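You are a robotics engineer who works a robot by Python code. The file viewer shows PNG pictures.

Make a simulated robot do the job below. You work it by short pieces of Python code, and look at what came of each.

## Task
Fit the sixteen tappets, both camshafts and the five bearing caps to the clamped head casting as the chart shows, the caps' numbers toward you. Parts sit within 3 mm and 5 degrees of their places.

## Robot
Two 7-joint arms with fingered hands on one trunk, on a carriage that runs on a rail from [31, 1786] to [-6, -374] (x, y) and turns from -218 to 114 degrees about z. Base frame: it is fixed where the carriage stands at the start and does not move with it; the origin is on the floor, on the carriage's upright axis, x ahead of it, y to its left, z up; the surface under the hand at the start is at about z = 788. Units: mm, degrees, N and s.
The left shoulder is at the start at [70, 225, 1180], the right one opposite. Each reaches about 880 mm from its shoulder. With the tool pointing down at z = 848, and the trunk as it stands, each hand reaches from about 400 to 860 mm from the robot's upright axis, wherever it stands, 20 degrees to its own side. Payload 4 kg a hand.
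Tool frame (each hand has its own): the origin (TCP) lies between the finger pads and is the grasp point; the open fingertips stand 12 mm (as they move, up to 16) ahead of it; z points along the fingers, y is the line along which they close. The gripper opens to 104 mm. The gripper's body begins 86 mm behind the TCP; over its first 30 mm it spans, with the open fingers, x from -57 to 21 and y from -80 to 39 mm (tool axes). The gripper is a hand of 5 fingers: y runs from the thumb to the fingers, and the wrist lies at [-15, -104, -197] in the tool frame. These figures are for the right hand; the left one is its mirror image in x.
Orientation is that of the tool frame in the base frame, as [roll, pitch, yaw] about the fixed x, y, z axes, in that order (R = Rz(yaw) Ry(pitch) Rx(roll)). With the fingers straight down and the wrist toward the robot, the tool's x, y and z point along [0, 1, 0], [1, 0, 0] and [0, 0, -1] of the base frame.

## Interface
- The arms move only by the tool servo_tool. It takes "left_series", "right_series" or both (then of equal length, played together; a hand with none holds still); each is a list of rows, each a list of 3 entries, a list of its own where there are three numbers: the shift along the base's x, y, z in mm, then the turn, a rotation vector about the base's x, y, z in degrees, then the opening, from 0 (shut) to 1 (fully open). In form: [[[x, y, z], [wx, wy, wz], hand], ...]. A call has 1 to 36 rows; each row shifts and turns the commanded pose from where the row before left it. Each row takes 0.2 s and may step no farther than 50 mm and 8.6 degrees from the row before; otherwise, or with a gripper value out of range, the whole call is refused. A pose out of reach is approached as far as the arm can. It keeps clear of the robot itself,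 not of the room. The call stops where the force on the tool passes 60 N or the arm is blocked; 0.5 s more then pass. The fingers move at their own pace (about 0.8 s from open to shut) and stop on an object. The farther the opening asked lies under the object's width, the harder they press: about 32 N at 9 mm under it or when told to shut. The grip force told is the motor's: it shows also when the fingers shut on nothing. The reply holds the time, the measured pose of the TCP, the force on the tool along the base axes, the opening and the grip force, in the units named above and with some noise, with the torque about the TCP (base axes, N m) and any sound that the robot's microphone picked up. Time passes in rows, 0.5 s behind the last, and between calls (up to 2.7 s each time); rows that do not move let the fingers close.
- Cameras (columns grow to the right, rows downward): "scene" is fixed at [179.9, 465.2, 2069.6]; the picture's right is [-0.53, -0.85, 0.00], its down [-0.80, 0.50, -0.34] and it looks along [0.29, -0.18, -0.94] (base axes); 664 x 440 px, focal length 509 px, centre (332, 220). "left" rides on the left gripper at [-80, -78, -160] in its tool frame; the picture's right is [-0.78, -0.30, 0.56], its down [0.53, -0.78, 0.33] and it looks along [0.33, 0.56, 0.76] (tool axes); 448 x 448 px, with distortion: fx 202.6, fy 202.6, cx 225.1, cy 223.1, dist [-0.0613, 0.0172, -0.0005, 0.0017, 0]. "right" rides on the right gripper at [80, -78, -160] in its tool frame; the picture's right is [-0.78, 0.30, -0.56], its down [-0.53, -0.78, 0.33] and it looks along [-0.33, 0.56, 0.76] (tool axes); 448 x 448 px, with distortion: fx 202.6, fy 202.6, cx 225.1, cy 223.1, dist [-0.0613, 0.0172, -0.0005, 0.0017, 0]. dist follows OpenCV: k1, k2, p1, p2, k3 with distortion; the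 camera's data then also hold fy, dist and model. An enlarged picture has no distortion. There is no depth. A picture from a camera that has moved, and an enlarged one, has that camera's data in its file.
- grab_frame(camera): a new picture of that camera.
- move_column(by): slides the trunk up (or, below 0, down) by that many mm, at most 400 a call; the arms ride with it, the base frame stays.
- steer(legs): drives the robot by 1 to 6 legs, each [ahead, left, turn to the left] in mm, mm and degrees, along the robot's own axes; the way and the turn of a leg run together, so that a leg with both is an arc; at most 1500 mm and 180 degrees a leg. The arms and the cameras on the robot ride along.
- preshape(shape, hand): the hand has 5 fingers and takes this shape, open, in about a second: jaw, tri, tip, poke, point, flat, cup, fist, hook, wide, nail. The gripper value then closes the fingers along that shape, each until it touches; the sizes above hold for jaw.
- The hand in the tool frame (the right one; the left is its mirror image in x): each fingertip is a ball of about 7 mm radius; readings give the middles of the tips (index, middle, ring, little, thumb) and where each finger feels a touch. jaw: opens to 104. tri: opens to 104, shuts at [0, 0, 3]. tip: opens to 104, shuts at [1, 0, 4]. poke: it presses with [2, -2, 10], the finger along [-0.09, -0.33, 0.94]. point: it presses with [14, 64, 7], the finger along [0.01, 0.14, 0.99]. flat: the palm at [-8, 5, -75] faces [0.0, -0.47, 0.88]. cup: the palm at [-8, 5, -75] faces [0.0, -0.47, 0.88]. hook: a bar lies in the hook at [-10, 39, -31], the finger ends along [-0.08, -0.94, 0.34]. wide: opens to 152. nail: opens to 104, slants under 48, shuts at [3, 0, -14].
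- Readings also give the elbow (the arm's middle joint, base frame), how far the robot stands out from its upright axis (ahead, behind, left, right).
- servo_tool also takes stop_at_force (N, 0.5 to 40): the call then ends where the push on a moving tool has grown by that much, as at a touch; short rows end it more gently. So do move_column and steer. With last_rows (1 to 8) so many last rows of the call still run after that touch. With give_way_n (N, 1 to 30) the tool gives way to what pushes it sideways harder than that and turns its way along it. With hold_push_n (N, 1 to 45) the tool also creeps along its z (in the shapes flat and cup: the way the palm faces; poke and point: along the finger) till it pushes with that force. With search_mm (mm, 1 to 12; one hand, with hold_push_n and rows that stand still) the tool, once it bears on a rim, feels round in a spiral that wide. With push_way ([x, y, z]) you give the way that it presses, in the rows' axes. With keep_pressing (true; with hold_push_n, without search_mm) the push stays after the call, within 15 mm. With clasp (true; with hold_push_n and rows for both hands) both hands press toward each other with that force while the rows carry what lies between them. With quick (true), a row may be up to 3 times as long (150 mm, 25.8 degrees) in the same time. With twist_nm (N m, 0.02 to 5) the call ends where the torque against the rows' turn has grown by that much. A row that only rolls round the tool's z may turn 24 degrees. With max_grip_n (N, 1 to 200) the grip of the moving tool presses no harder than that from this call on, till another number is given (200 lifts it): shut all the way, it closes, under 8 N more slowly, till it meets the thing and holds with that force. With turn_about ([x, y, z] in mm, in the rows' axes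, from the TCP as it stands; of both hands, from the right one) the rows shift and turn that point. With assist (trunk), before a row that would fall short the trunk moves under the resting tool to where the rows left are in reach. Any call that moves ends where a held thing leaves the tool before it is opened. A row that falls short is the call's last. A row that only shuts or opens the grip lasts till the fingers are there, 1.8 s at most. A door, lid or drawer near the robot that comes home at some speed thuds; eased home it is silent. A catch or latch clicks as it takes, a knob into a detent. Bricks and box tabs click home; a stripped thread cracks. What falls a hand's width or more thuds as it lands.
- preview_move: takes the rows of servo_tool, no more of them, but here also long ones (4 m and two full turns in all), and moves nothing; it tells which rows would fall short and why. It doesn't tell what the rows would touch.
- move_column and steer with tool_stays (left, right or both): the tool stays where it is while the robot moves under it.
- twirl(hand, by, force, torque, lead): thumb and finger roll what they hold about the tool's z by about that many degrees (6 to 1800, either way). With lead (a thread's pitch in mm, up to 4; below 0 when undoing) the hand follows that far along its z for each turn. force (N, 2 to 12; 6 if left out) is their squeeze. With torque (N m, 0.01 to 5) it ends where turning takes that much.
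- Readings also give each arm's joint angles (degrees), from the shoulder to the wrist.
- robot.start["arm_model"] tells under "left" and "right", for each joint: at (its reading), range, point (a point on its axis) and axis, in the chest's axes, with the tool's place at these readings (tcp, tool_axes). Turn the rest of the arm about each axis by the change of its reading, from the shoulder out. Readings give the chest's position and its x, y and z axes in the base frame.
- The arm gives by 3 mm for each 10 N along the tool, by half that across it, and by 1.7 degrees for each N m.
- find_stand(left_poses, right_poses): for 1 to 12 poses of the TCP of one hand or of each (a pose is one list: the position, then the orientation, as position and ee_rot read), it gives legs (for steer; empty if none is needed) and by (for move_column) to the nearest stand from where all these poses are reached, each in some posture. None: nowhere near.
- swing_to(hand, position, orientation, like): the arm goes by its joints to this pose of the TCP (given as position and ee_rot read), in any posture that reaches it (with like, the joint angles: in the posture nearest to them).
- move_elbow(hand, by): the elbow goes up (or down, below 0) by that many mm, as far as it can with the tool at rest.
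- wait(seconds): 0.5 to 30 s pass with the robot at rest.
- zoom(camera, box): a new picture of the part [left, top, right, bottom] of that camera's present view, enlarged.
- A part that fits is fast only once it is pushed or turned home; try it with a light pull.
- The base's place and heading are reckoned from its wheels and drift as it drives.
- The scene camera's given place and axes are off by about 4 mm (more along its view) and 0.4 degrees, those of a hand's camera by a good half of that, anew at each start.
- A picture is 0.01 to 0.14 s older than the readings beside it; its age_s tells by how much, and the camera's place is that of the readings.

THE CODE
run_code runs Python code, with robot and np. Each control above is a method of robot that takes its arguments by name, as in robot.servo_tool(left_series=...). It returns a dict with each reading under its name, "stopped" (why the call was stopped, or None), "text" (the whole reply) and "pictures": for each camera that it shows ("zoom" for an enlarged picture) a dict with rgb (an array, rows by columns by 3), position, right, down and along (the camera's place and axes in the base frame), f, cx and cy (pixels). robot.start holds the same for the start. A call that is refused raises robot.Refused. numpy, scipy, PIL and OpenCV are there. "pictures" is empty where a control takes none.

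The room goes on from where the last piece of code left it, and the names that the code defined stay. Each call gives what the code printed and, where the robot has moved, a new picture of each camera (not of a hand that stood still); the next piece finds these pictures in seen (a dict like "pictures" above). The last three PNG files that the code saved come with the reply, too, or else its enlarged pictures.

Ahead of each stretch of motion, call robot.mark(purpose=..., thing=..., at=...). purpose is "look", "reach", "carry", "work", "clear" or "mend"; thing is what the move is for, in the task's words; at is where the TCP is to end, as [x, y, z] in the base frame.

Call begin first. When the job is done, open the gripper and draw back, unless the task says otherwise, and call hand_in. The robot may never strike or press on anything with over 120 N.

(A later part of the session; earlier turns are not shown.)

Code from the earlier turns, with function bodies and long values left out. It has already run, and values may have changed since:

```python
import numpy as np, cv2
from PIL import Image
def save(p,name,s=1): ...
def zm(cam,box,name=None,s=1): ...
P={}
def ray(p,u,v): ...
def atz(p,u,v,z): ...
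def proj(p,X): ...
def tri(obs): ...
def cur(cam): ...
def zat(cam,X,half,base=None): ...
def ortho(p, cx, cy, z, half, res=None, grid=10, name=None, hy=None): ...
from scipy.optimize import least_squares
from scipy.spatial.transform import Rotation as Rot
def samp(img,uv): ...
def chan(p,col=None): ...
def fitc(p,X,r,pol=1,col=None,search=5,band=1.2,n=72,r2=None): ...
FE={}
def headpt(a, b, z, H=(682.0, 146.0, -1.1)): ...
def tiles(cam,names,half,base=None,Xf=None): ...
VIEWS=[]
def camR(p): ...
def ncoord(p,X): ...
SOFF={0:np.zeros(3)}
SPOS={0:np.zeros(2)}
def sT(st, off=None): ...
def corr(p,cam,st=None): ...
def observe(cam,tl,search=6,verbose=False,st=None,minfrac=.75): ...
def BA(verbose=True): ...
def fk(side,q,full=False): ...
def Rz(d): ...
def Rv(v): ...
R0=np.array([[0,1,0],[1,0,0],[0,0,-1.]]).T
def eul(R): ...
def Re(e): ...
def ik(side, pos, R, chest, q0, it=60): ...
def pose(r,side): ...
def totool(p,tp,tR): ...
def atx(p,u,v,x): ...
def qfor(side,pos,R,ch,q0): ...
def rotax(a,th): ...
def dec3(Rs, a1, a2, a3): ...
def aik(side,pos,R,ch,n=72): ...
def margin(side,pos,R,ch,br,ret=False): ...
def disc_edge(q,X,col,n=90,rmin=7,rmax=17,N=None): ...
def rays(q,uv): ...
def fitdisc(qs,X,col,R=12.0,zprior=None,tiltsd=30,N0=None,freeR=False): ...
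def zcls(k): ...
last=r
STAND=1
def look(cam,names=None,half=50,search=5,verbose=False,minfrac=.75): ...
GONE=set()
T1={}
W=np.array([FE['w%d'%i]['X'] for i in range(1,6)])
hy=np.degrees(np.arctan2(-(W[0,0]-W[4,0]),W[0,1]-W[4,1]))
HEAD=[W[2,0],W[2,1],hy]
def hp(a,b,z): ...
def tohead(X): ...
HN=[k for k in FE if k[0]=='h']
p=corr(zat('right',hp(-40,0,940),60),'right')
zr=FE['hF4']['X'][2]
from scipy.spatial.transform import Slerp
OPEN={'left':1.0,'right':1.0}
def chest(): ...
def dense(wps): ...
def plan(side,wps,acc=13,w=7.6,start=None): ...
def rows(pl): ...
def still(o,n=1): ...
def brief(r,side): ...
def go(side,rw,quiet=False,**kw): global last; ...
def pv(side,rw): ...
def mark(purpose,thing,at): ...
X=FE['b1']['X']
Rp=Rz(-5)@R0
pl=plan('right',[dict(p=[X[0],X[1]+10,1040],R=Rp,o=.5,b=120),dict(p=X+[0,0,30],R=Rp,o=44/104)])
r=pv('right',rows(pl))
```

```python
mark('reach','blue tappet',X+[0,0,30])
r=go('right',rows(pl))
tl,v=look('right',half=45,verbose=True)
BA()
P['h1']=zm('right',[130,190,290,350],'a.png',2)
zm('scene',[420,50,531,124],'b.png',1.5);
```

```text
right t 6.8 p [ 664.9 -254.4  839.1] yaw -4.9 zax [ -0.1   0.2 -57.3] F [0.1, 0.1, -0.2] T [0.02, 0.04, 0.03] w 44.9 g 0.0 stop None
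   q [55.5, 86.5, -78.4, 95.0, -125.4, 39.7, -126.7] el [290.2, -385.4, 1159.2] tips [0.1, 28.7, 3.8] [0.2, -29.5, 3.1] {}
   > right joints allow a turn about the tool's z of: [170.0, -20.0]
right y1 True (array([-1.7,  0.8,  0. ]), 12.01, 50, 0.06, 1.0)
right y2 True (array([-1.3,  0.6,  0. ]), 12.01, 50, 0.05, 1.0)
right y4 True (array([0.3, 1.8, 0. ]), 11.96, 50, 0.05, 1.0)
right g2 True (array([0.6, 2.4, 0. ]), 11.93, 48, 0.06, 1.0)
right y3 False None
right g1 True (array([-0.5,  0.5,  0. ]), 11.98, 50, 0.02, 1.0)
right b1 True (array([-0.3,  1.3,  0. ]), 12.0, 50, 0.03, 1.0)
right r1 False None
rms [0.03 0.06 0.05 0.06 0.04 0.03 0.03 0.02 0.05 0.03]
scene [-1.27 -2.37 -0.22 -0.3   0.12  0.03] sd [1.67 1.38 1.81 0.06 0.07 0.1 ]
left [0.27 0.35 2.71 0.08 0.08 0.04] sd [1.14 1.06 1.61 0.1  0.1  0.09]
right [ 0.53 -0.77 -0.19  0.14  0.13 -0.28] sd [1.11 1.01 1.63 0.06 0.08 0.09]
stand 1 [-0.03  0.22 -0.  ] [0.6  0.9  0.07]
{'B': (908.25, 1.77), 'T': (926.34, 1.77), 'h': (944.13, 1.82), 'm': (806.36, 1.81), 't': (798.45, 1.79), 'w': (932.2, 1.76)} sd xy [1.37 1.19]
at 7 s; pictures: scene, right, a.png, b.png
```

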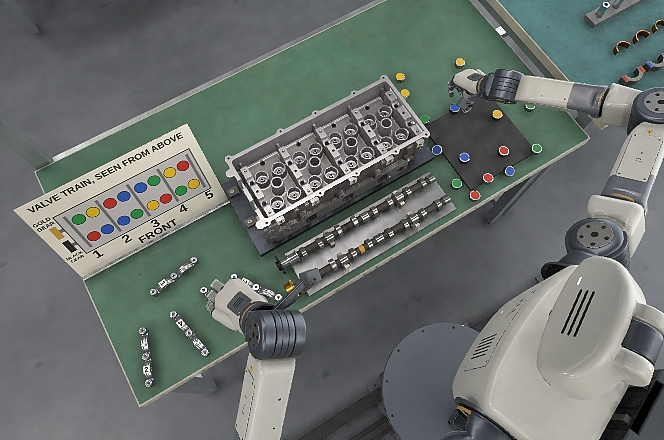

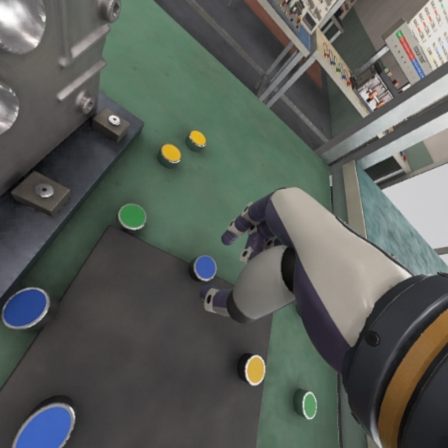

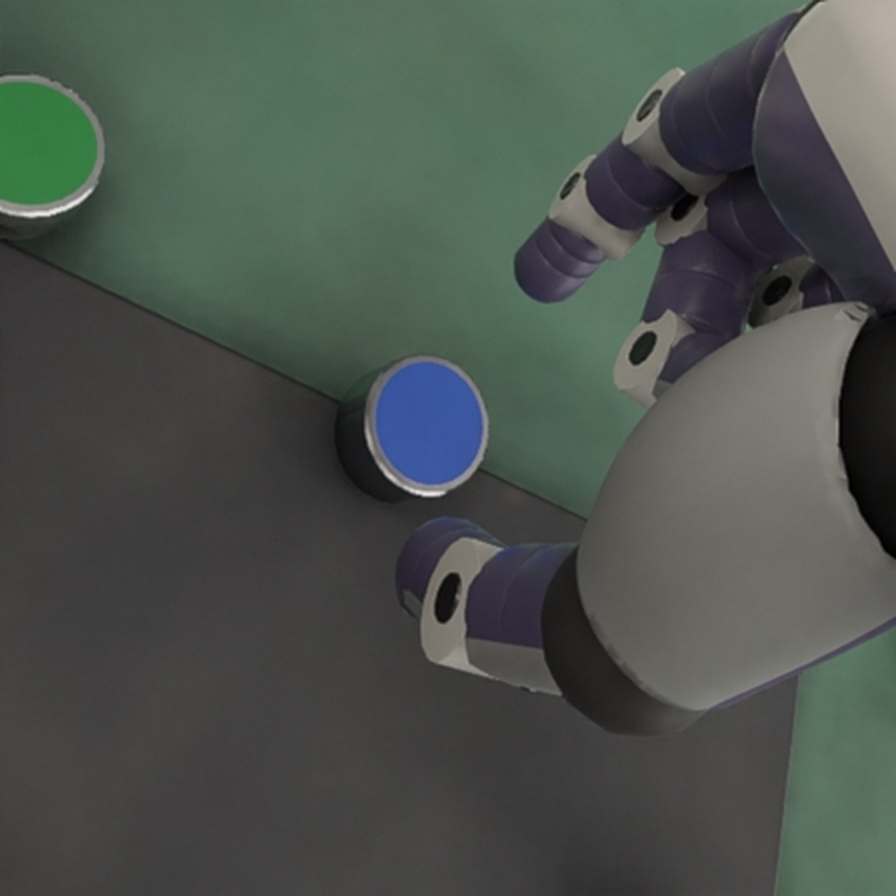

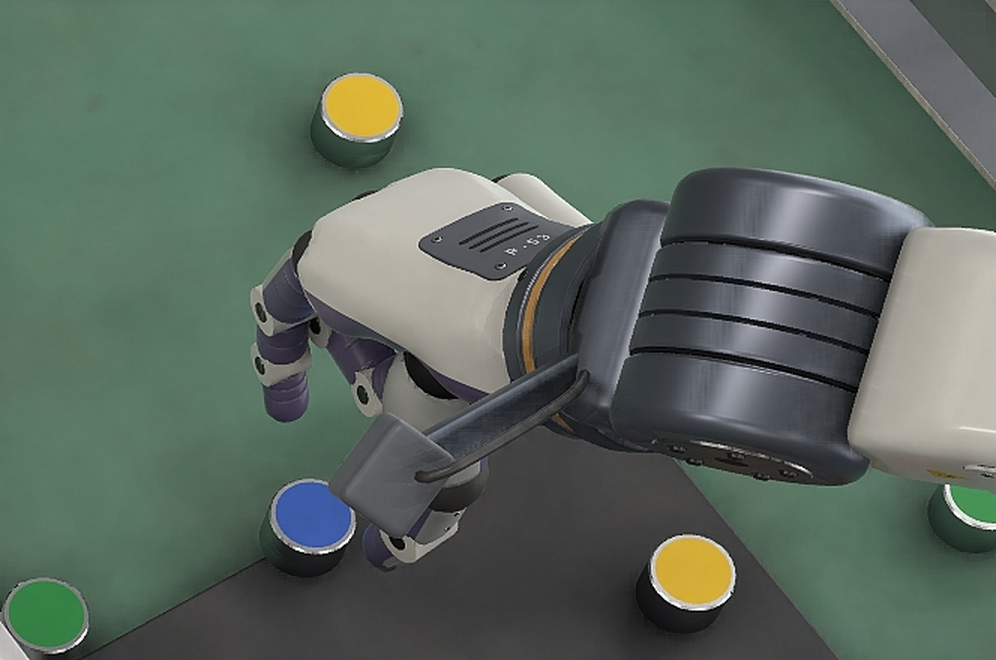

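```python
def overlay(q,curves,name,s=2,pts=None):
    im=cv2.resize(np.ascontiguousarray(q['rgb']).astype(np.uint8),None,fx=s,fy=s,interpolation=cv2.INTER_CUBIC)
    for C,col in curves:
        uv=proj(q,C)*s-.5
        for u,v in uv:
            if abs(u)<1e4 and abs(v)<1e4: cv2.circle(im,(int(round(u*16)),int(round(v*16))),14,col,-1,cv2.LINE_AA,4)
    if name: Image.fromarray(im).save(name)
    return im
def circ(c,r,N=(0,0,1),n=48):
    N=np.array(N,float); N/=np.linalg.norm(N); e1=np.cross([0,1,0] if abs(N[1])<.9 else [0,0,1],N); e1/=np.linalg.norm(e1); e2=np.cross(N,e1); t=np.arange(n)*2*np.pi/n
    return np.array(c)+r*(np.outer(np.cos(t),e1)+np.outer(np.sin(t),e2))
def sphere_out(q,c,r,n=36): return circ(c,r,np.array(c)-q['position'],n)
X=FE['b1']['X']; print(X)
q=corr(zat('right',X+[0,0,5],37.5),'right'); q['rgb']=np.clip(q['rgb']*1.8,0,255)
tp_,tR=pose(last,'right'); print(tR.T@(q['position']-tp_))
tips=np.array(last['right_fingertips'])@tR.T+tp_
overlay(q,[(circ(X,12),(255,0,0)),(circ(X-[0,0,1],14),(255,255,0)),(circ(X-[0,0,14],14),(0,255,255)),(sphere_out(q,tips[0],7),(255,0,0)),(sphere_out(q,tips[4],7),(255,0,0))],'a.png')
hR=totool(corr(P['h1'],'right'),tp_,tR)
for n,b,x in [('iPIP',(648,105),12),('iDIP',(570,186),9),('mPIP',(684,210),-2),('mDIP',(643,348),-2),('tIP',(448,598),9),('tMCP',(620,640),0),('iTip',(548,268),0)]: print(n,atx(hR,b[0]/2,b[1]/2,x))
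```

```text
[ 666.5 -257.1  806.4]
[  80.   -77.1 -160.7]
iPIP [ 12.   39.9 -37.3]
iDIP [  9.   34.7 -13.7]
mPIP [ -2.   28.3 -34.8]
mDIP [ -2.    1.8 -34.3]
tIP [  9.  -41.  -21.8]
tMCP [  0.  -43.5 -49.9]
iTip [ 0.  27.5  1.7]
at 7 s; pictures: a.png
```

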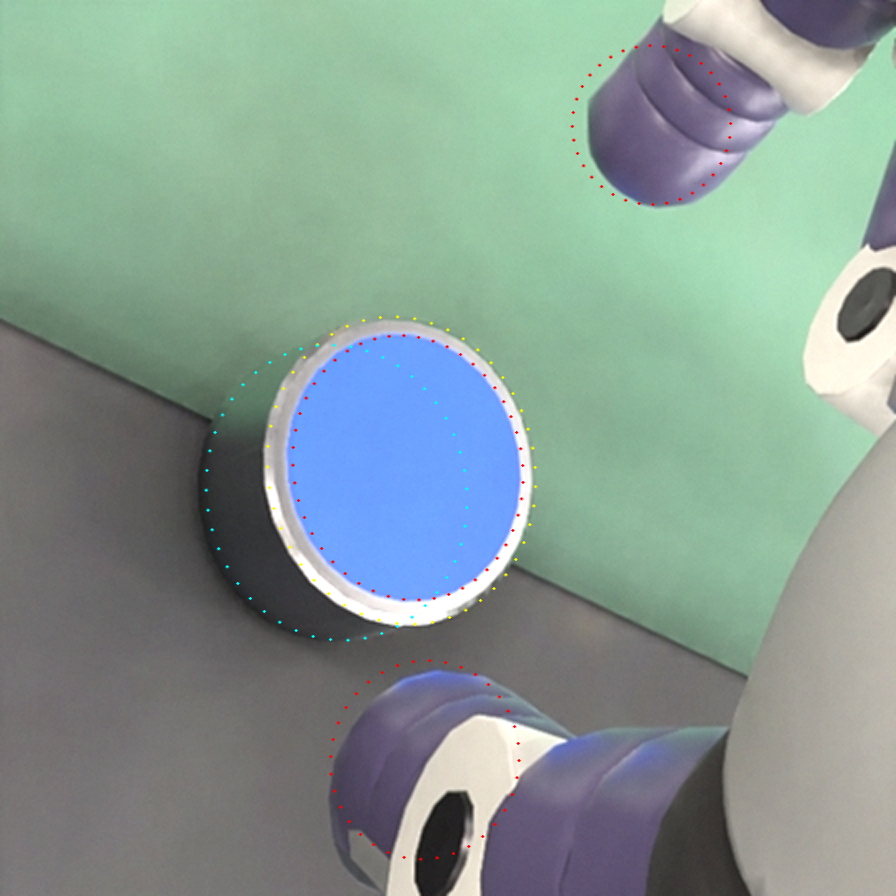

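```python
X=FE['b1']['X']; Rp=Rz(-5)@R0
G=np.r_[X[:2],805.5]-Rp@[0.2,-.3,0]
pl=plan('right',[dict(p=G+[0,0,18],R=Rp,b=8),dict(p=G,R=Rp,v=12)])
mark('reach','blue tappet',G)
r=go('right',rows(pl)+still(44/104,1)+still(.15,1),max_grip_n=12)
print(r['text'])
P['h2']=zm('right',[150,215,260,325],'a.png',2)
```

```text
right t 9.2 p [ 668.7 -258.5  805. ] yaw -5.0 zax [  0.2  -0.4 -57.3] F [0.8, 0.0, -1.0] T [0.0, -0.02, -0.05] w 25.1 g 11.6 stop None
   q [52.6, 83.7, -79.8, 91.4, -129.8, 36.1, -123.3] el [303.1, -378.6, 1147.4] tips [0.6, 18.6, 3.4] [0.4, -17.4, 1.8] {'right_touch': [[1.0, 13.4, 2.9], None, None, None, [2.2, -12.7, 3.6]]}
   > right joints allow a turn about the tool's z of: [160.0, -10.0]
time: 9.2
left_position: [407.3, 504.2, 1115.5]
left_ee_rot: [-179.9, 0.0, 110.0]
left_contact_force: [-0.3, -0.4, -0.3]
left_mean force: [0.06, 0.01, -0.06]
left_ft_torque: [-0.03, 0.0, 0.02]
left_grip_width: 103.6
left_grasp_force: 0.0
left_shape: jaw
left_fingertips: [[-6.0, 57.0, 3.3], [10.5, 59.6, 4.1], [27.9, 59.9, 0.0], [43.3, 58.0, -19.1], [-0.1, -59.3, 2.0]]
left_joint angles: [74.4, 52.2, -44.6, 119.3, 63.9, -103.3, 51.5]
left_elbow: [106.0, 661.6, 1134.9]
right_position: [668.8, -258.7, 805.0]
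right_ee_rot: [179.8, 0.4, 85.0]
right_contact_force: [0.8, 0.0, -1.0]
right_mean force: [0.07, 0.08, 0.04]
right_ft_torque: [0.0, -0.02, -0.05]
right_grip_width: 25.1
right_grasp_force: 11.6
right_shape: tip
right_fingertips: [[0.6, 18.6, 3.4], [-9.3, -2.9, -54.4], [-24.8, -7.3, -61.1], [-36.6, -7.6, -67.6], [0.4, -17.4, 1.8]]
right_touch: [[1.0, 13.4, 2.9], -, -, -, [2.2, -12.7, 3.6]]
right_joint angles: [52.6, 83.7, -79.8, 91.4, -129.8, 36.1, -123.3]
right_elbow: [303.1, -378.6, 1147.4]
right joints allow a turn about the tool's z of: [160.0, -10.0]
trunk travel left (down, up): [-675.0, 265.0]
robot x, y, heading: [2.5, 108.1, 19.6]
stands out: [795.0, 368.0, 1819.0, 700.0]
chest position: [1.4, 107.1, 1180.2]
chest axes: [[0.9404, 0.3402, 0.0], [-0.3402, 0.9404, 0.0001], [0.0001, 0.0, 1.0]]
at 9 s; pictures: scene, right, a.png
```

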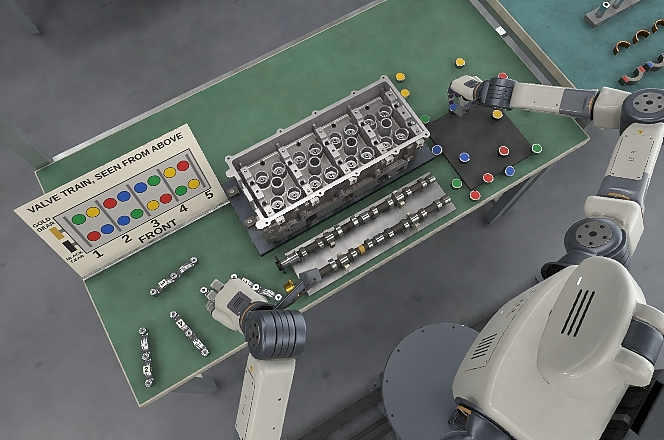

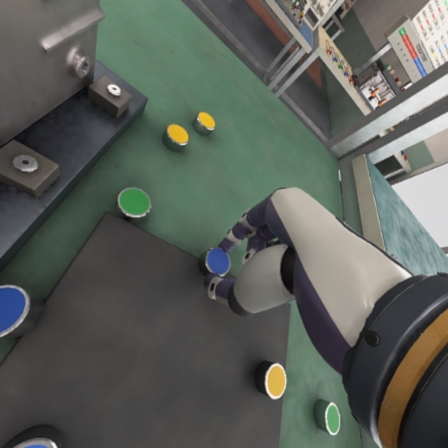

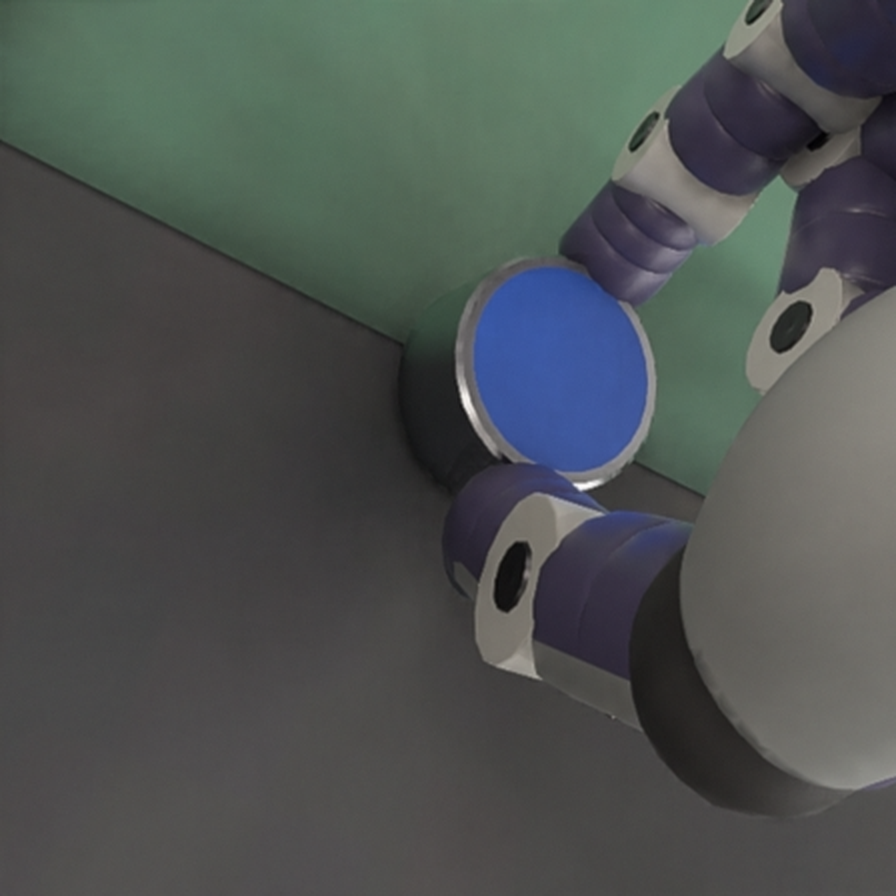

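```python
def held(col,name=None,X0=(0,0,0),N0=None,tiltsd=20,side='right'):
    tp,tR=pose(last,side)
    q=corr(zat(side,tp,37.5),side)
    X=tp+tR@np.array(X0,float); N0=-tR[:,2] if N0 is None else N0
    d=fitdisc([q],X,col,N0=N0,tiltsd=200)
    d=fitdisc([q],d['c'],col,N0=d['N'],tiltsd=200)
    c=tR.T@(d['c']-tp); n=tR.T@d['N']
    print('held: c',c,'tilt(tool x,y)',np.degrees(n[:2]),'world',d['c'],d['tilt'],'med %.2f'%d['med'],d['n'])
    if name:
        q2=dict(q); q2['rgb']=np.clip(q['rgb']*1.5,0,255)
        overlay(q2,[(circ(d['c'],12,d['N']),(255,255,255)),(circ(d['c']-14.5*d['N'],13.9,d['N']),(0,255,255))],name)
    return c,n,q
c,n,q=held('b','a.png')
tp_,tR=pose(last,'right'); hR=totool(corr(P['h2'],'right'),tp_,tR)
for n_,b,x in [('iPIP',(757,10),12),('iDIP',(644,132),9),('mDIP',(792,326),-2),('tIP',(512,577),9),('tMCP',(740,700),0)]: print(n_,atx(hR,b[0]/2,b[1]/2,x))
print(FE['b1']['X'],FE['B5']['X'])
```

```text
held: c [ 4.2 -1.6 -4. ] tilt(tool x,y) [0.3 2.1] world [ 667.5 -254.1  809. ] [2.  0.6] med 0.02 [90]
iPIP [ 12.   32.8 -35.4]
iDIP [  9.   26.2 -12.7]
mDIP [ -2.   -0.8 -37.9]
tIP [  9.  -30.9 -18.9]
tMCP [  0.  -40.3 -48. ]
[ 666.5 -257.1  806.4] [719.2 116.  908.3]
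at 9 s; pictures: a.png
```

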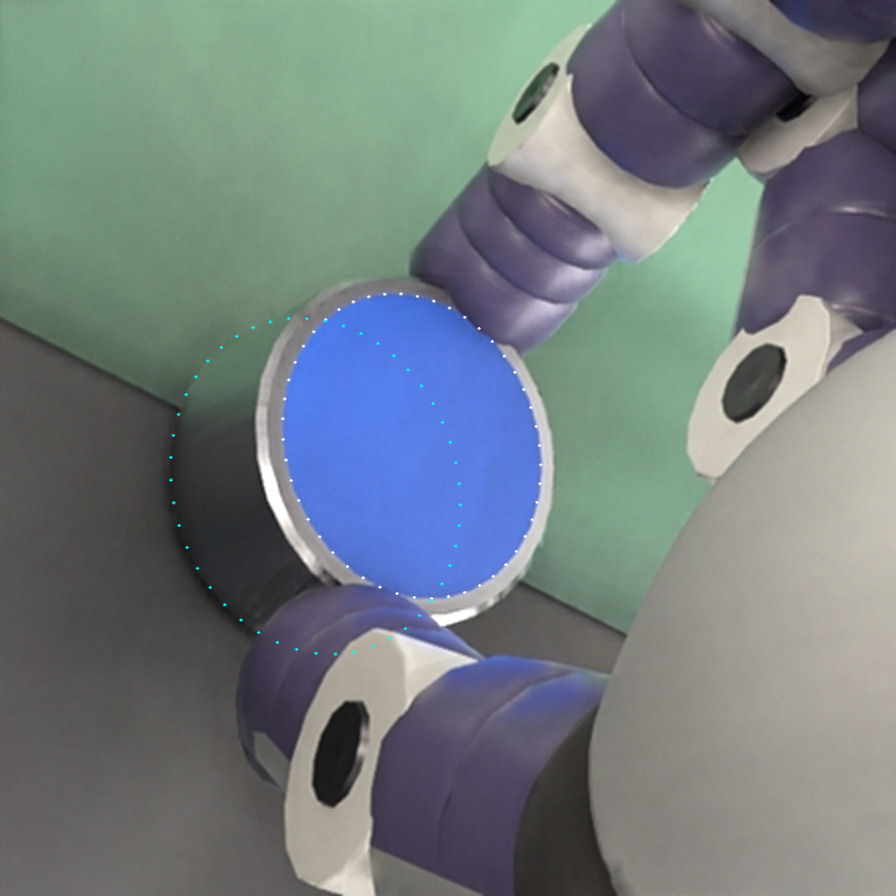

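```python
GONE.add('b1'); tl_prev=tl
tl,v=look('right',half=45,verbose=True); BA()
for name,T_ in(('prev',tl_prev),('now',tl)):
    for k,p in T_.items():
        if k in('y3','r1'): continue
        q=corr(p,'right'); d=fitdisc([q],FE[k]['X'],k[0],freeR=True,zprior=(FE[k]['X'][2],.001),tiltsd=200)
        print(name,k,d['c']-FE[k]['X'],d['tilt'],'r %.3f'%d['r'],'dist %.0f'%np.linalg.norm(q['position']-d['c']),round(d['med'],3))
c,n,q=held('b','a.png')
```

```text
right y1 True (array([1.5, 0.9, 0. ]), 12.21, 50, 0.06, 1.0)
right y2 True (array([1.3, 1. , 0. ]), 12.19, 50, 0.04, 1.0)
right y4 True (array([0.5, 0.5, 0. ]), 12.11, 50, 0.05, 1.0)
right g2 True (array([0.4, 0.2, 0. ]), 12.11, 50, 0.06, 1.0)
right y3 False None
right g1 True (array([1. , 1.1, 0. ]), 12.15, 50, 0.02, 1.0)
right r1 False None
rms [0.03 0.06 0.05 0.06 0.04 0.03 0.03 0.02 0.05 0.05 0.05]
scene [-0.7  -2.45  0.8  -0.29  0.1   0.  ] sd [1.63 1.35 1.75 0.06 0.06 0.1 ]
left [0.42 0.12 2.85 0.07 0.07 0.01] sd [1.14 1.05 1.56 0.1  0.1  0.09]
right [ 0.47 -0.93  0.08  0.17  0.13 -0.31] sd [1.1  1.   1.59 0.06 0.08 0.09]
stand 1 [-0.2  -0.05 -0.01] [0.59 0.87 0.06]
{'B': (908.5, 1.72), 'T': (926.56, 1.71), 'h': (944.35, 1.77), 'm': (806.63, 1.72), 't': (798.79, 1.71), 'w': (932.42, 1.71)} sd xy [1.3  1.18]
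prev y1 [-1.1 -0.1  0. ] [-0.1  0. ] r 12.093 dist 317 0.014
prev y2 [-0.9 -0.2  0. ] [-0.1  0. ] r 12.090 dist 277 0.013
prev y4 [-0.3  0.3  0. ] [ 0.1 -0.1] r 12.047 dist 263 0.016
prev g2 [-0.1  0.4  0. ] [ 0.1 -0.1] r 12.000 dist 349 0.018
prev g1 [-0.6 -0.2  0. ] [0.1 0.1] r 12.045 dist 220 0.014
prev b1 [-0.5  0.1  0. ] [-0.  0.] r 12.067 dist 224 0.016
now y1 [0.8 0.4 0. ] [-0.1  0. ] r 12.157 dist 295 0.012
now y2 [0.7 0.5 0. ] [-0.1  0. ] r 12.146 dist 252 0.013
now y4 [0.3 0.4 0. ] [-0. -0.] r 12.082 dist 238 0.012
now g2 [0.2 0.2 0. ] [ 0.1 -0.2] r 12.052 dist 329 0.016
now g1 [0.5 0.5 0. ] [0.1 0.1] r 12.105 dist 188 0.016
held: c [ 4.3 -1.4 -4. ] tilt(tool x,y) [0.4 2.1] world [ 667.5 -254.4  809. ] [2.  0.7] med 0.02 [90]
at 9 s; pictures: a.png
```

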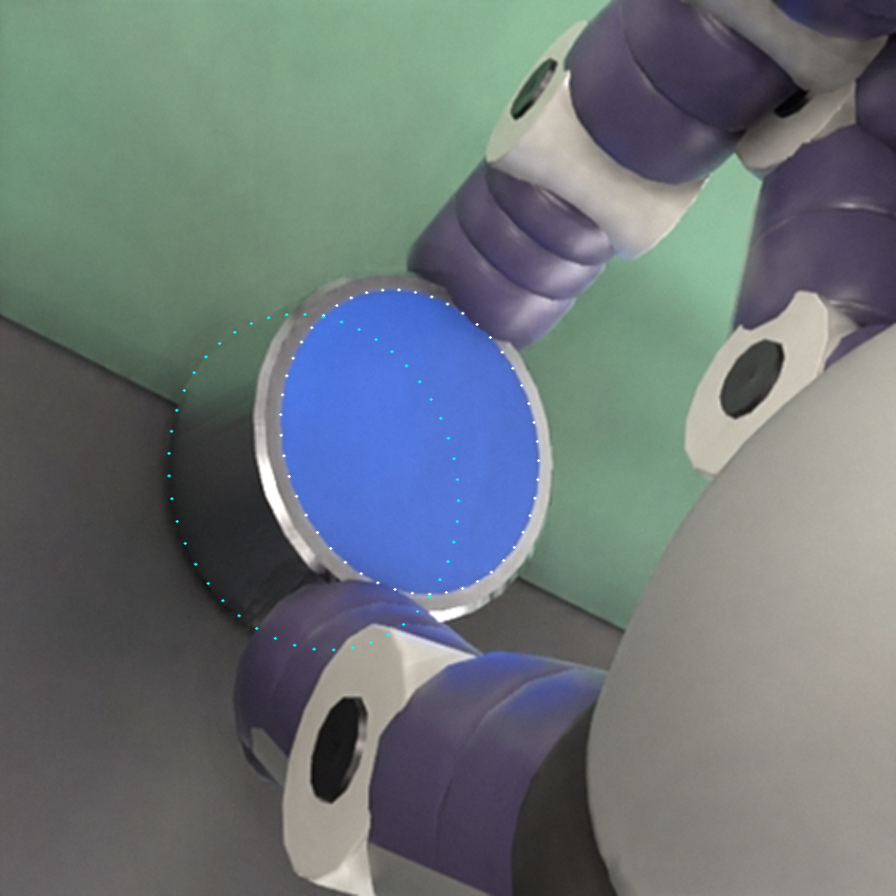

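```python
RT=12.07
def held(col,name=None,X0=(1,0,-1),N0=None,side='right',q=None):
    tp,tR=pose(last,side)
    if q is None: q=corr(zat(side,tp,37.5),side)
    X=tp+tR@np.array(X0,float); N0=-tR[:,2] if N0 is None else N0
    d=fitdisc([q],X,col,R=RT,N0=N0,tiltsd=200)
    d=fitdisc([q],d['c'],col,R=RT,N0=d['N'],tiltsd=200)
    c=tR.T@(d['c']-tp); n=tR.T@d['N']
    print('held: c',c,'tilt(tool x,y)',np.degrees(n[:2]),'world',d['c'],d['tilt'],'med %.2f'%d['med'],d['n'])
    if name:
        q2=dict(q); q2['rgb']=np.clip(q['rgb']*1.3,0,255)
        overlay(q2,[(circ(d['c'],RT,d['N']),(255,255,255)),(circ(d['c']-14.5*d['N'],13.9,d['N']),(0,255,255))],name)
    return c,n,q,d
LOG=[]
def run(side,pl,extra=(),**kw):
    rw=rows(pl)+list(extra)
    r=go(side,rw,**kw); p,R=pose(r,side); e=p-pl['P'][-1]; LOG.append(e)
    print('   err',e,Rot.from_matrix(R@pl['R'][-1].as_matrix().T).as_rotvec(degrees=True),len(rw),'rows'); return r
Rb=Rz(-5)@R0; B=FE['B5']['X']; cT=np.array([3.,-.3,-2.5])
H=B+[0,0,16+7]-Rb@cT
p0,_=pose(last,'right')
pl=plan('right',[dict(p=p0+[0,10,200],b=90),dict(p=[H[0],H[1],1005],R=Rb,b=50),dict(p=H,R=Rb,v=25)])
print(pl['P']); pv('right',rows(pl))
mark('carry','blue tappet',H)
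r=run('right',pl,still(.15,1))
c,n,q,d=held('b','a.png')
zm('right',[120,170,300,350],'b.png',2);
```

```text
[[ 668.5 -258.9  805. ]
 [ 668.5 -258.3  817.3]
 [ 668.5 -257.   842.1]
 [ 668.5 -255.2  879.7]
 [ 668.6 -252.6  924.9]
 [ 670.1 -239.3  967.9]
 [ 674.6 -205.7  996.9]
 [ 680.7 -161.8 1005. ]
 [ 687.  -116.8 1005. ]
 [ 693.3  -71.9 1005. ]
 [ 699.6  -26.9 1005. ]
 [ 705.9   18.1 1005. ]
 [ 711.8   60.  1005. ]
 [ 716.    89.6 1000.1]
 [ 718.4  107.1  983.5]
 [ 719.2  112.9  959.7]
 [ 719.2  113.   938.3]
 [ 719.2  113.   929. ]]
17 rows: every row is in reach
right fingertips at the last pose, as now bent (base frame): [[737.0, 112.0, 926.0], [715.0, 104.0, 984.0], [709.0, 89.0, 991.0], [707.0, 78.0, 997.0], [700.0, 115.0, 928.0]]
right t 13.2 p [716.3 112.8 929.7] yaw -4.9 zax [  0.1   0.2 -57.3] F [-0.3, -0.4, -0.1] T [-0.01, -0.02, -0.03] w 24.9 g 12.0 stop None
   q [75.7, 39.4, -77.4, 87.3, -136.5, 81.0, -106.7] el [464.9, -175.4, 1114.9] tips [-0.5, 18.4, 3.1] [0.4, -17.4, 1.8] {'right_touch': [[0.2, 14.1, 3.0], None, None, None, [1.5, -12.6, 2.7]]}
   > right joints allow a turn about the tool's z of: [100.0, -50.0]
   err [-2.9 -0.2  0.7] [ 0.2 -0.1  0.1] 18 rows
held: c [ 3.4 -0.1 -2.3] tilt(tool x,y) [0.6 1.9] world [716.5 116.2 932.1] [1.8 0.3] med 0.02 [90]
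at 13 s; pictures: scene, right, a.png, b.png
```

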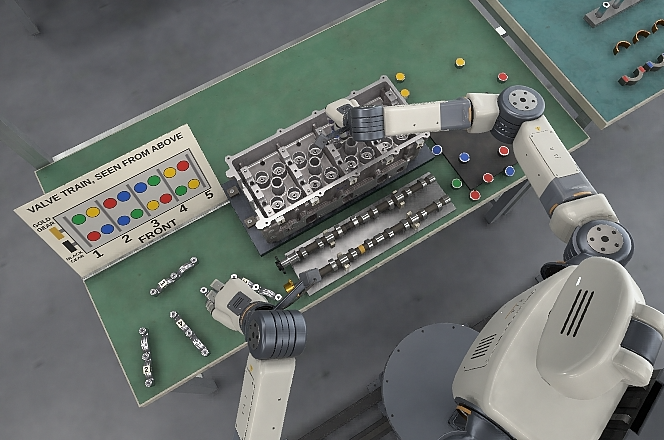

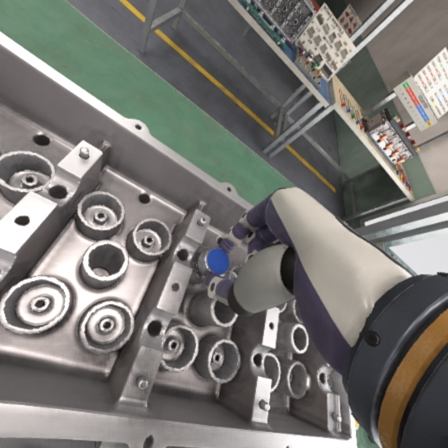

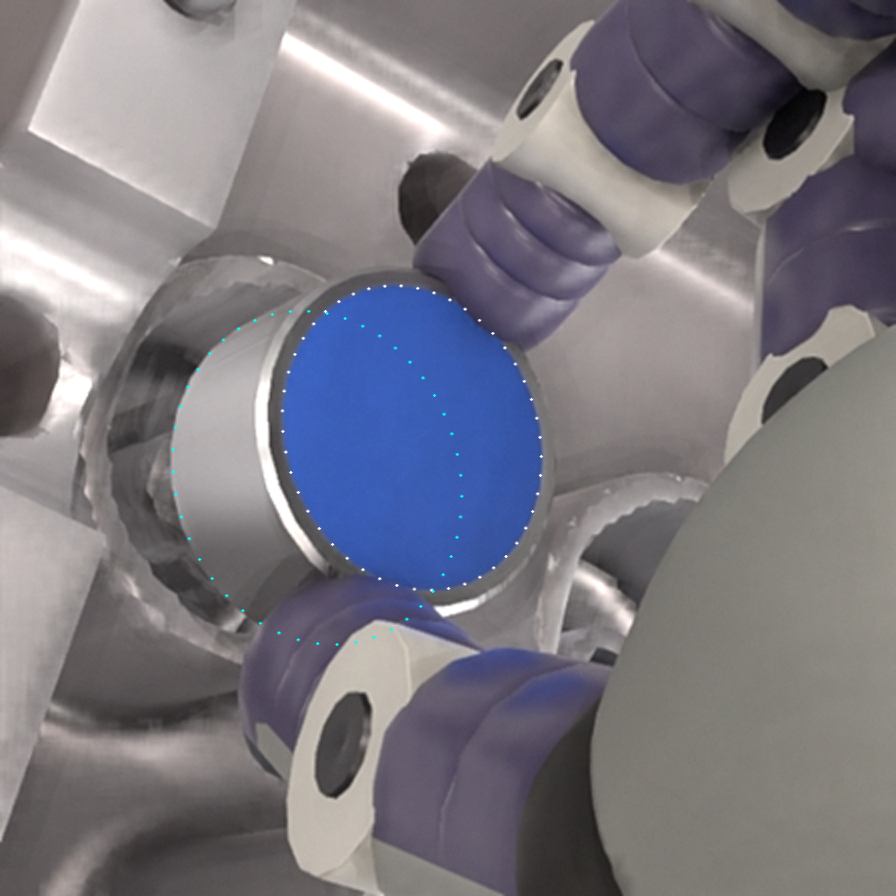

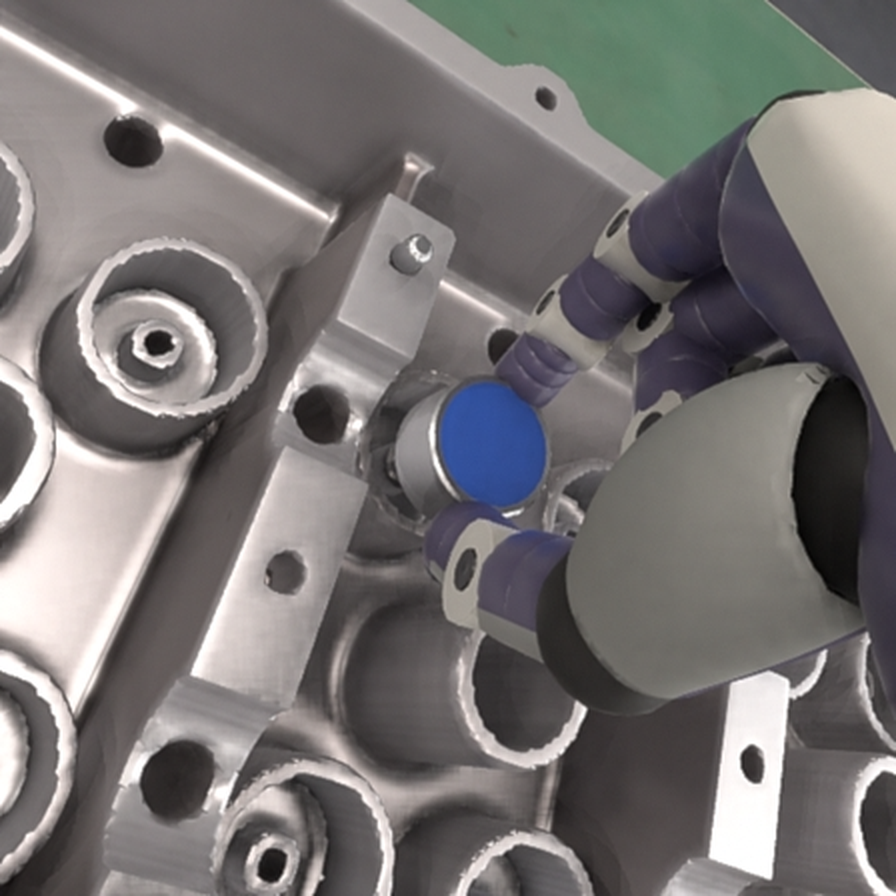

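```python
FILLED={}
def localize(cam,center,rad=150,half=62,verbose=False,excl=(),store=True):
    names=[k for k in FE if k[0] in 'wBFTh' and k not in FILLED and k not in excl and np.linalg.norm(FE[k]['X'][:2]-center[:2])<rad]
    b=corr(cur(cam),cam); tl=tiles(cam,names,half,base=b); v=observe(cam,tl,search=4,verbose=verbose)
    if not store: VIEWS.pop()
    X=np.array([FE[k]['X'] for k in v['obs']]); ob=np.array(list(v['obs'].values())); R=camR(b); pos=b['position']
    def res(e):
        d=(X-pos-e[:3])@(Rv(e[3:])@R); r=(d[:,:2]/d[:,2:]-ob)*d[:,2:]**2/np.linalg.norm(d,axis=1,keepdims=True)
        return np.r_[r.ravel()/.12,e[:3]/1.2,e[3:]/.25]
    f=least_squares(res,np.zeros(6),loss='soft_l1',f_scale=2); e=f.x
    def fix(q):
        q=dict(q); q['position']=q['position']+e[:3]
        for a in('right','down','along'): q[a]=Rv(e[3:])@q[a]
        return q
    fix.pt=lambda Y:pos+e[:3]+Rv(e[3:])@(np.array(Y)-pos); fix.R=Rv(e[3:])
    with np.printoptions(precision=2): print('loc',list(v['obs']),'rms %.2f'%(np.sqrt(np.mean(f.fun[:-6]**2))*.12),'shift at centre',fix.pt(center)-center,'turn',e[3:])
    return fix
fix=localize('right',B,excl=['B5'],verbose=True)
top=fix.pt(d['c']); N=fix.R@d['N']; bot=top-16*N
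print('top',top,'bottom',bot,'bore',B,'off',bot-B)
overlay(fix(q),[(circ(B,15.35),(255,0,0)),(circ(B,17.3),(255,255,0)),(circ(FE['B6']['X'],15.35),(255,0,0))],'a.png');
```

```text
right w3 True (array([-0.2,  0.9,  0. ]), 3.41, 50, 0.17, 1.0)
right w4 True (array([-0.1,  1.2,  0. ]), 3.39, 50, 0.21, 1.0)
right T3 False (array([-0.1,  1.1,  0. ]), 11.83, 56, 0.16, 0.57)
right F6 True (array([0.2, 1.1, 0. ]), 15.17, 97, 0.29, 0.96)
right B7 False None
right F7 False (array([0.1, 1.1, 0. ]), 15.18, 58, 0.24, 0.56)
right T2 True (array([-0.3,  0.7,  0. ]), 11.77, 98, 0.25, 1.0)
right B3 True (array([-0.4,  0.6,  0. ]), 15.34, 92, 0.3, 0.94)
right B4 True (array([-0.5,  0.8,  0. ]), 15.34, 89, 0.34, 0.93)
right B6 False None
right hB4 False None
right hB3 True (array([-0.8,  1.2,  0. ]), 2.86, 50, 0.1, 1.0)
right w2 True (array([-0.4,  0.5,  0. ]), 3.45, 50, 0.15, 1.0)
right F4 True (array([0.1, 0.7, 0. ]), 15.28, 98, 0.23, 1.0)
right F5 True (array([0.1, 0.6, 0. ]), 15.11, 74, 0.37, 0.89)
right T4 True (array([0. , 1.4, 0. ]), 11.69, 100, 0.25, 1.0)
right hB2 True (array([-0.9,  0.8,  0. ]), 2.89, 50, 0.12, 1.0)
loc ['w3', 'w4', 'F6', 'T2', 'B3', 'B4', 'hB3', 'w2', 'F4', 'F5', 'T4', 'hB2'] rms 0.07 shift at centre [-0.   -0.71  0.65] turn [ 0.04  0.02 -0.1 ]
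top [716.5 115.4 932.7] bottom [716.  115.4 916.7] bore [719.2 116.  908.5] off [-3.2 -0.6  8.2]
at 13 s; pictures: a.png
```

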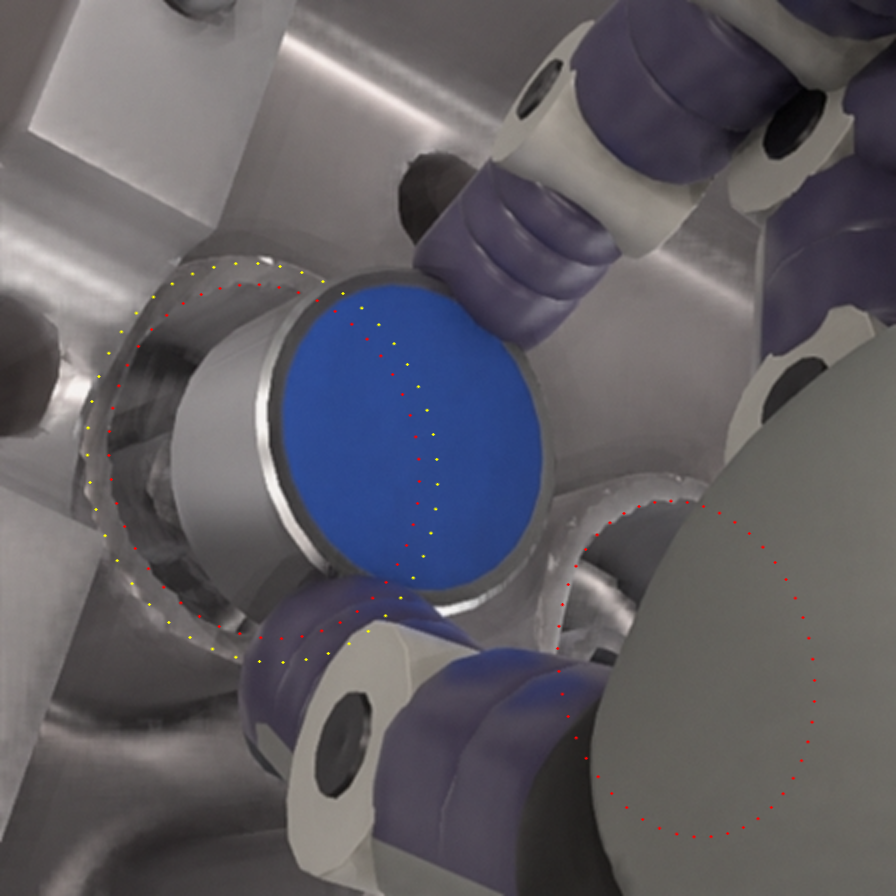

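```python
off=bot-B
rw=[[[-off[0]*.6,-off[1]*.6,-2.5],[0,0,0],.15],[[-off[0]*.4,-off[1]*.4,-3],[0,0,0],.15]]+[[[0,0,-2.],[0,0,0],.15]]*4
rw=[[[float(x) for x in a],b,c] for a,b,c in rw]
mark('carry','blue tappet',pose(last,'right')[0]+[-off[0],-off[1],-13.5])
r=go('right',rw,stop_at_force=3)
c,n,q,d=held('b')
fix=localize('right',B,excl=['B5','B6','B7'])
top=fix.pt(d['c']); N=fix.R@d['N']; bot=top-16*N; print('off',bot-B)
overlay(fix(q),[(circ(B,15.35),(255,0,0))],'a.png');
```

```text
right t 14.9 p [719.7 113.3 921. ] yaw -4.9 zax [  0.1   0.2 -57.3] F [-1.9, 0.7, -0.4] T [0.04, 0.03, 0.03] w 24.0 g 12.2 stop stopped in row 6 (right hand): the force on the tool changed by as much as was asked; the commanded pose now lies on the row's line, as far along as the tool got
   q [75.1, 38.8, -77.8, 85.7, -136.9, 79.7, -106.9] el [461.7, -173.4, 1112.8] tips [-0.5, 18.4, 3.1] [0.5, -19.0, 3.0] {'right_touch': [[-0.2, 14.0, 2.9], None, None, None, [0.4, -13.7, 2.8]]}
   > right joints allow a turn about the tool's z of: [90.0, -50.0]
   > stopped in row 6 (right hand): the force on the tool changed by as much as was asked; the commanded pose now lies on the row's line, as far along as the tool got
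held: c [ 3.  -0.3 -2.9] tilt(tool x,y) [-0.3  1.7] world [719.7 116.3 924. ] [ 1.5 -0.6] med 0.02 [90]
loc ['w4', 'F6', 'w3', 'T2', 'B3', 'B4', 'hB3', 'F4', 'F5', 'hB2'] rms 0.06 shift at centre [ 0.23 -0.26 -0.51] turn [ 0.13  0.1  -0.07]
off [ 0.3  0.2 -1. ]
at 15 s; pictures: scene, right, a.png
```

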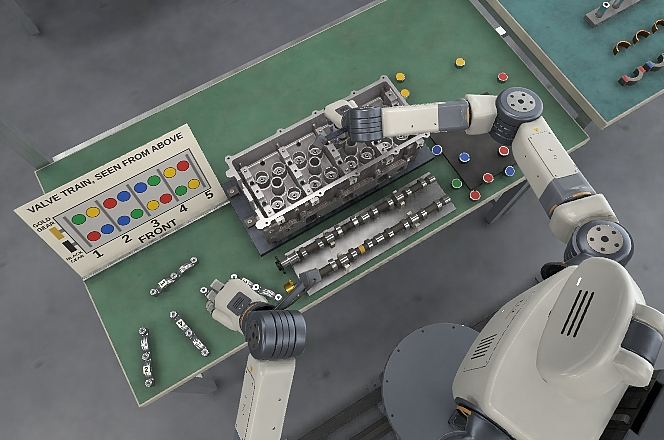

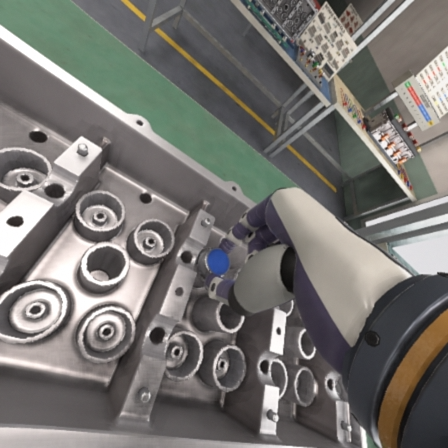

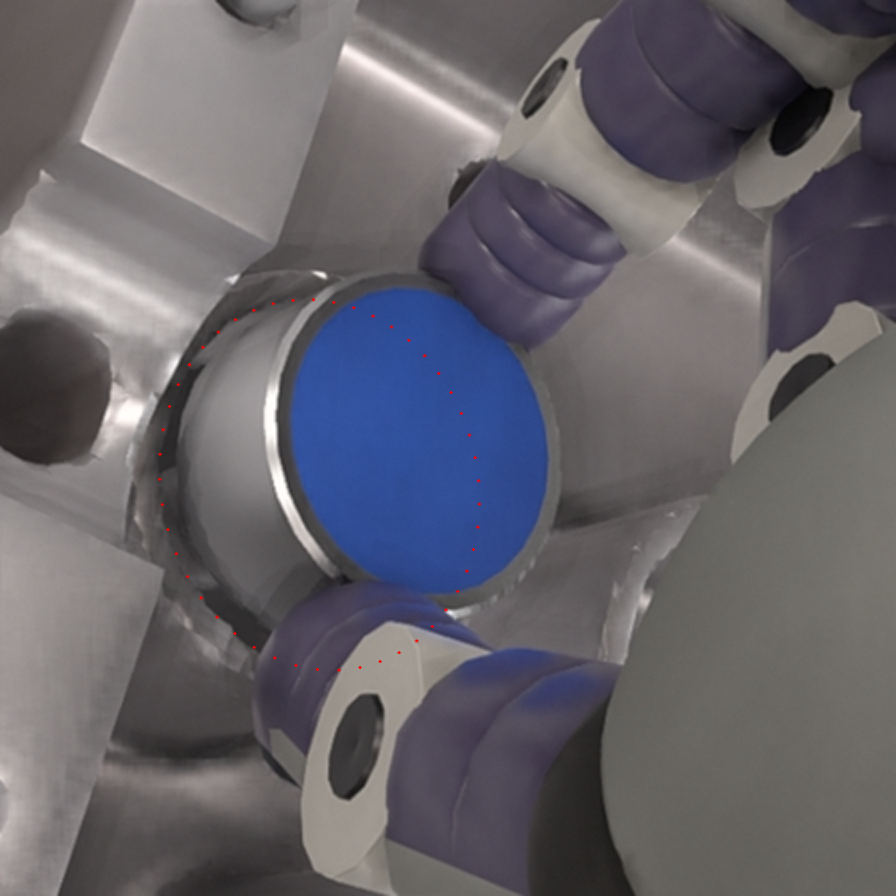

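```python
mark('work','blue tappet',pose(last,'right')[0]+[0,0,-3])
r=go('right',still(.15,4),hold_push_n=3,give_way_n=1); print(r.get('right_mean force'))
c,n,q,d=held('b')
fix=localize('right',B,excl=['B5','B6','B7'])
top=fix.pt(d['c']); N=fix.R@d['N']; bot=top-16*N; print('off',bot-B)
overlay(fix(q),[(circ(B,15.35),(255,0,0))],'a.png');
```

```text
right t 16.1 p [720.  114.6 916.1] yaw -4.9 zax [  0.1   0.2 -57.3] F [-1.0, 0.1, 1.6] T [0.01, 0.0, 0.01] w 24.3 g 12.4 stop None
   q [74.7, 38.8, -78.0, 85.7, -137.3, 79.3, -106.5] el [461.7, -176.1, 1108.5] tips [-0.5, 18.4, 3.1] [-1.3, -19.3, 3.0] {'right_touch': [[0.1, 13.4, 4.3], None, None, None, [0.4, -13.5, 3.1]]}
   > right joints allow a turn about the tool's z of: [90.0, -50.0]
[-0.86, 0.6, -0.19]
held: c [ 2.5  0.3 -1.8] tilt(tool x,y) [0.8 1.2] world [720.5 117.1 917.9] [1.2 0.5] med 0.02 [90]
loc ['w4', 'F6', 'w3', 'T2', 'B4', 'hB3', 'B3', 'F4', 'F5', 'hB2'] rms 0.06 shift at centre [-0.69 -1.01  1.04] turn [ 0.08  0.04 -0.08]
off [ 0.3 -0.  -5.6]
at 16 s; pictures: scene, right, a.png
```

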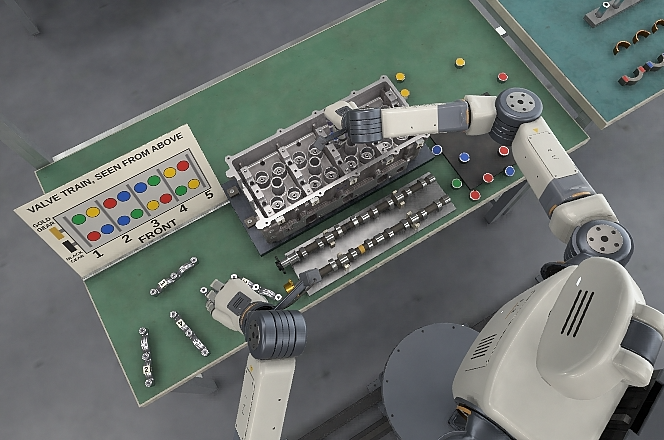

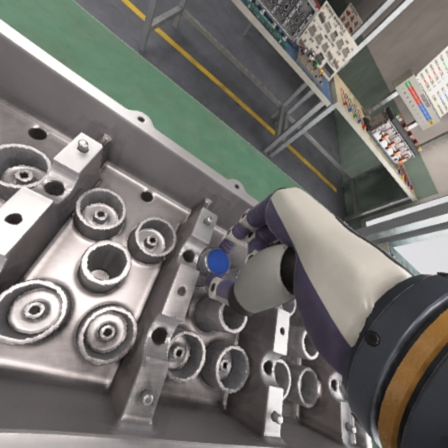

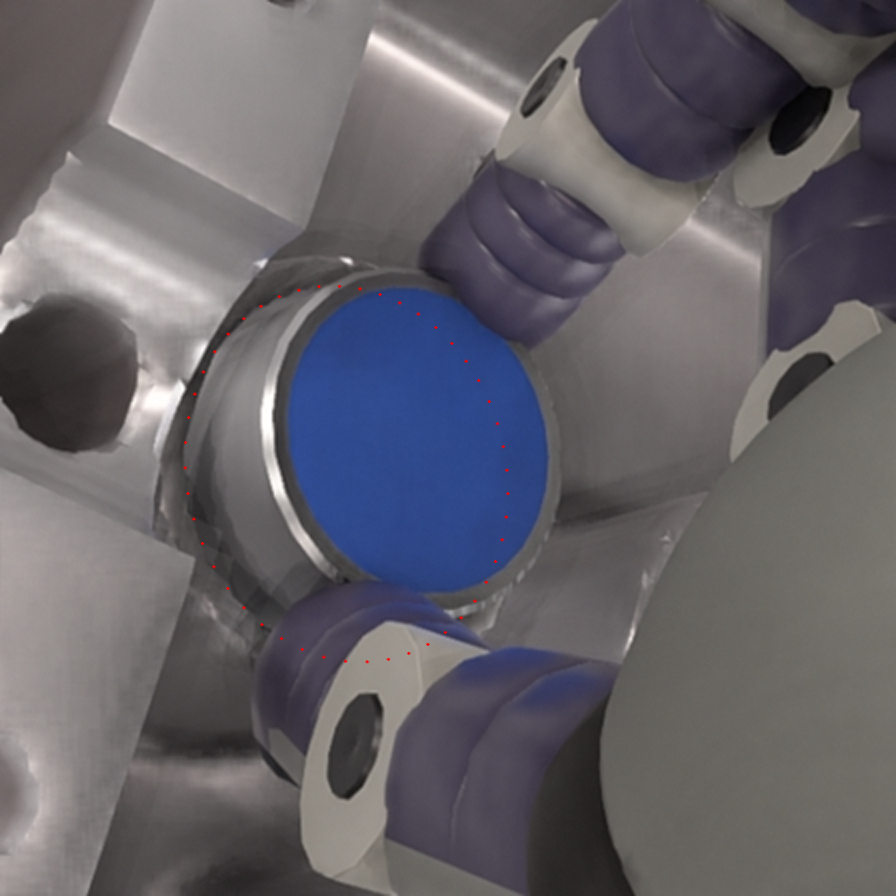

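```python
mark('clear','blue tappet',pose(last,'right')[0])
r=go('right',still(35/104,1))
def seatcheck(k,col,cam='right',fix=None,name=None):
    B=FE[k]['X']; q=corr(zat(cam,B,37.5 if cam!='scene' else 37),cam)
    if fix: q=fix(q)
    d=fitdisc([q],B,col,R=RT,tiltsd=200); d=fitdisc([q],d['c'],col,R=RT,N0=d['N'],tiltsd=200)
    print(k,col,'top-rim',d['c']-B,'tilt',d['tilt'],'med %.2f'%d['med'],d['n'])
    if name: overlay(q,[(circ(B,15.35),(255,0,0))],name,s=2 if cam!='scene' else 1.5)
    return d
fix=localize('right',B,excl=['B5','B6','B7'])
seatcheck('B5','b',fix=fix,name='a.png');
```

```text
right t 17.4 p [719.3 113.7 915.6] yaw -4.9 zax [  0.1   0.2 -57.3] F [-0.5, 0.1, 0.1] T [-0.01, 0.0, 0.0] w 36.2 g 0.0 stop None
   q [74.7, 38.8, -78.0, 85.7, -137.3, 79.3, -106.5] el [461.7, -176.1, 1108.5] tips [0.4, 23.7, 4.4] [-1.0, -24.9, 2.8] {}
   > right joints allow a turn about the tool's z of: [90.0, -50.0]
loc ['w4', 'F6', 'w3', 'T2', 'B3', 'B4', 'hB3', 'F4', 'F5', 'hB2'] rms 0.06 shift at centre [-1.7  -1.13 -1.48] turn [ 0.14  0.2  -0.12]
B5 b top-rim [-0.5 -0.1  3.5] tilt [ 0.  -0.1] med 0.02 [90]
at 17 s; pictures: scene, right, a.png
```

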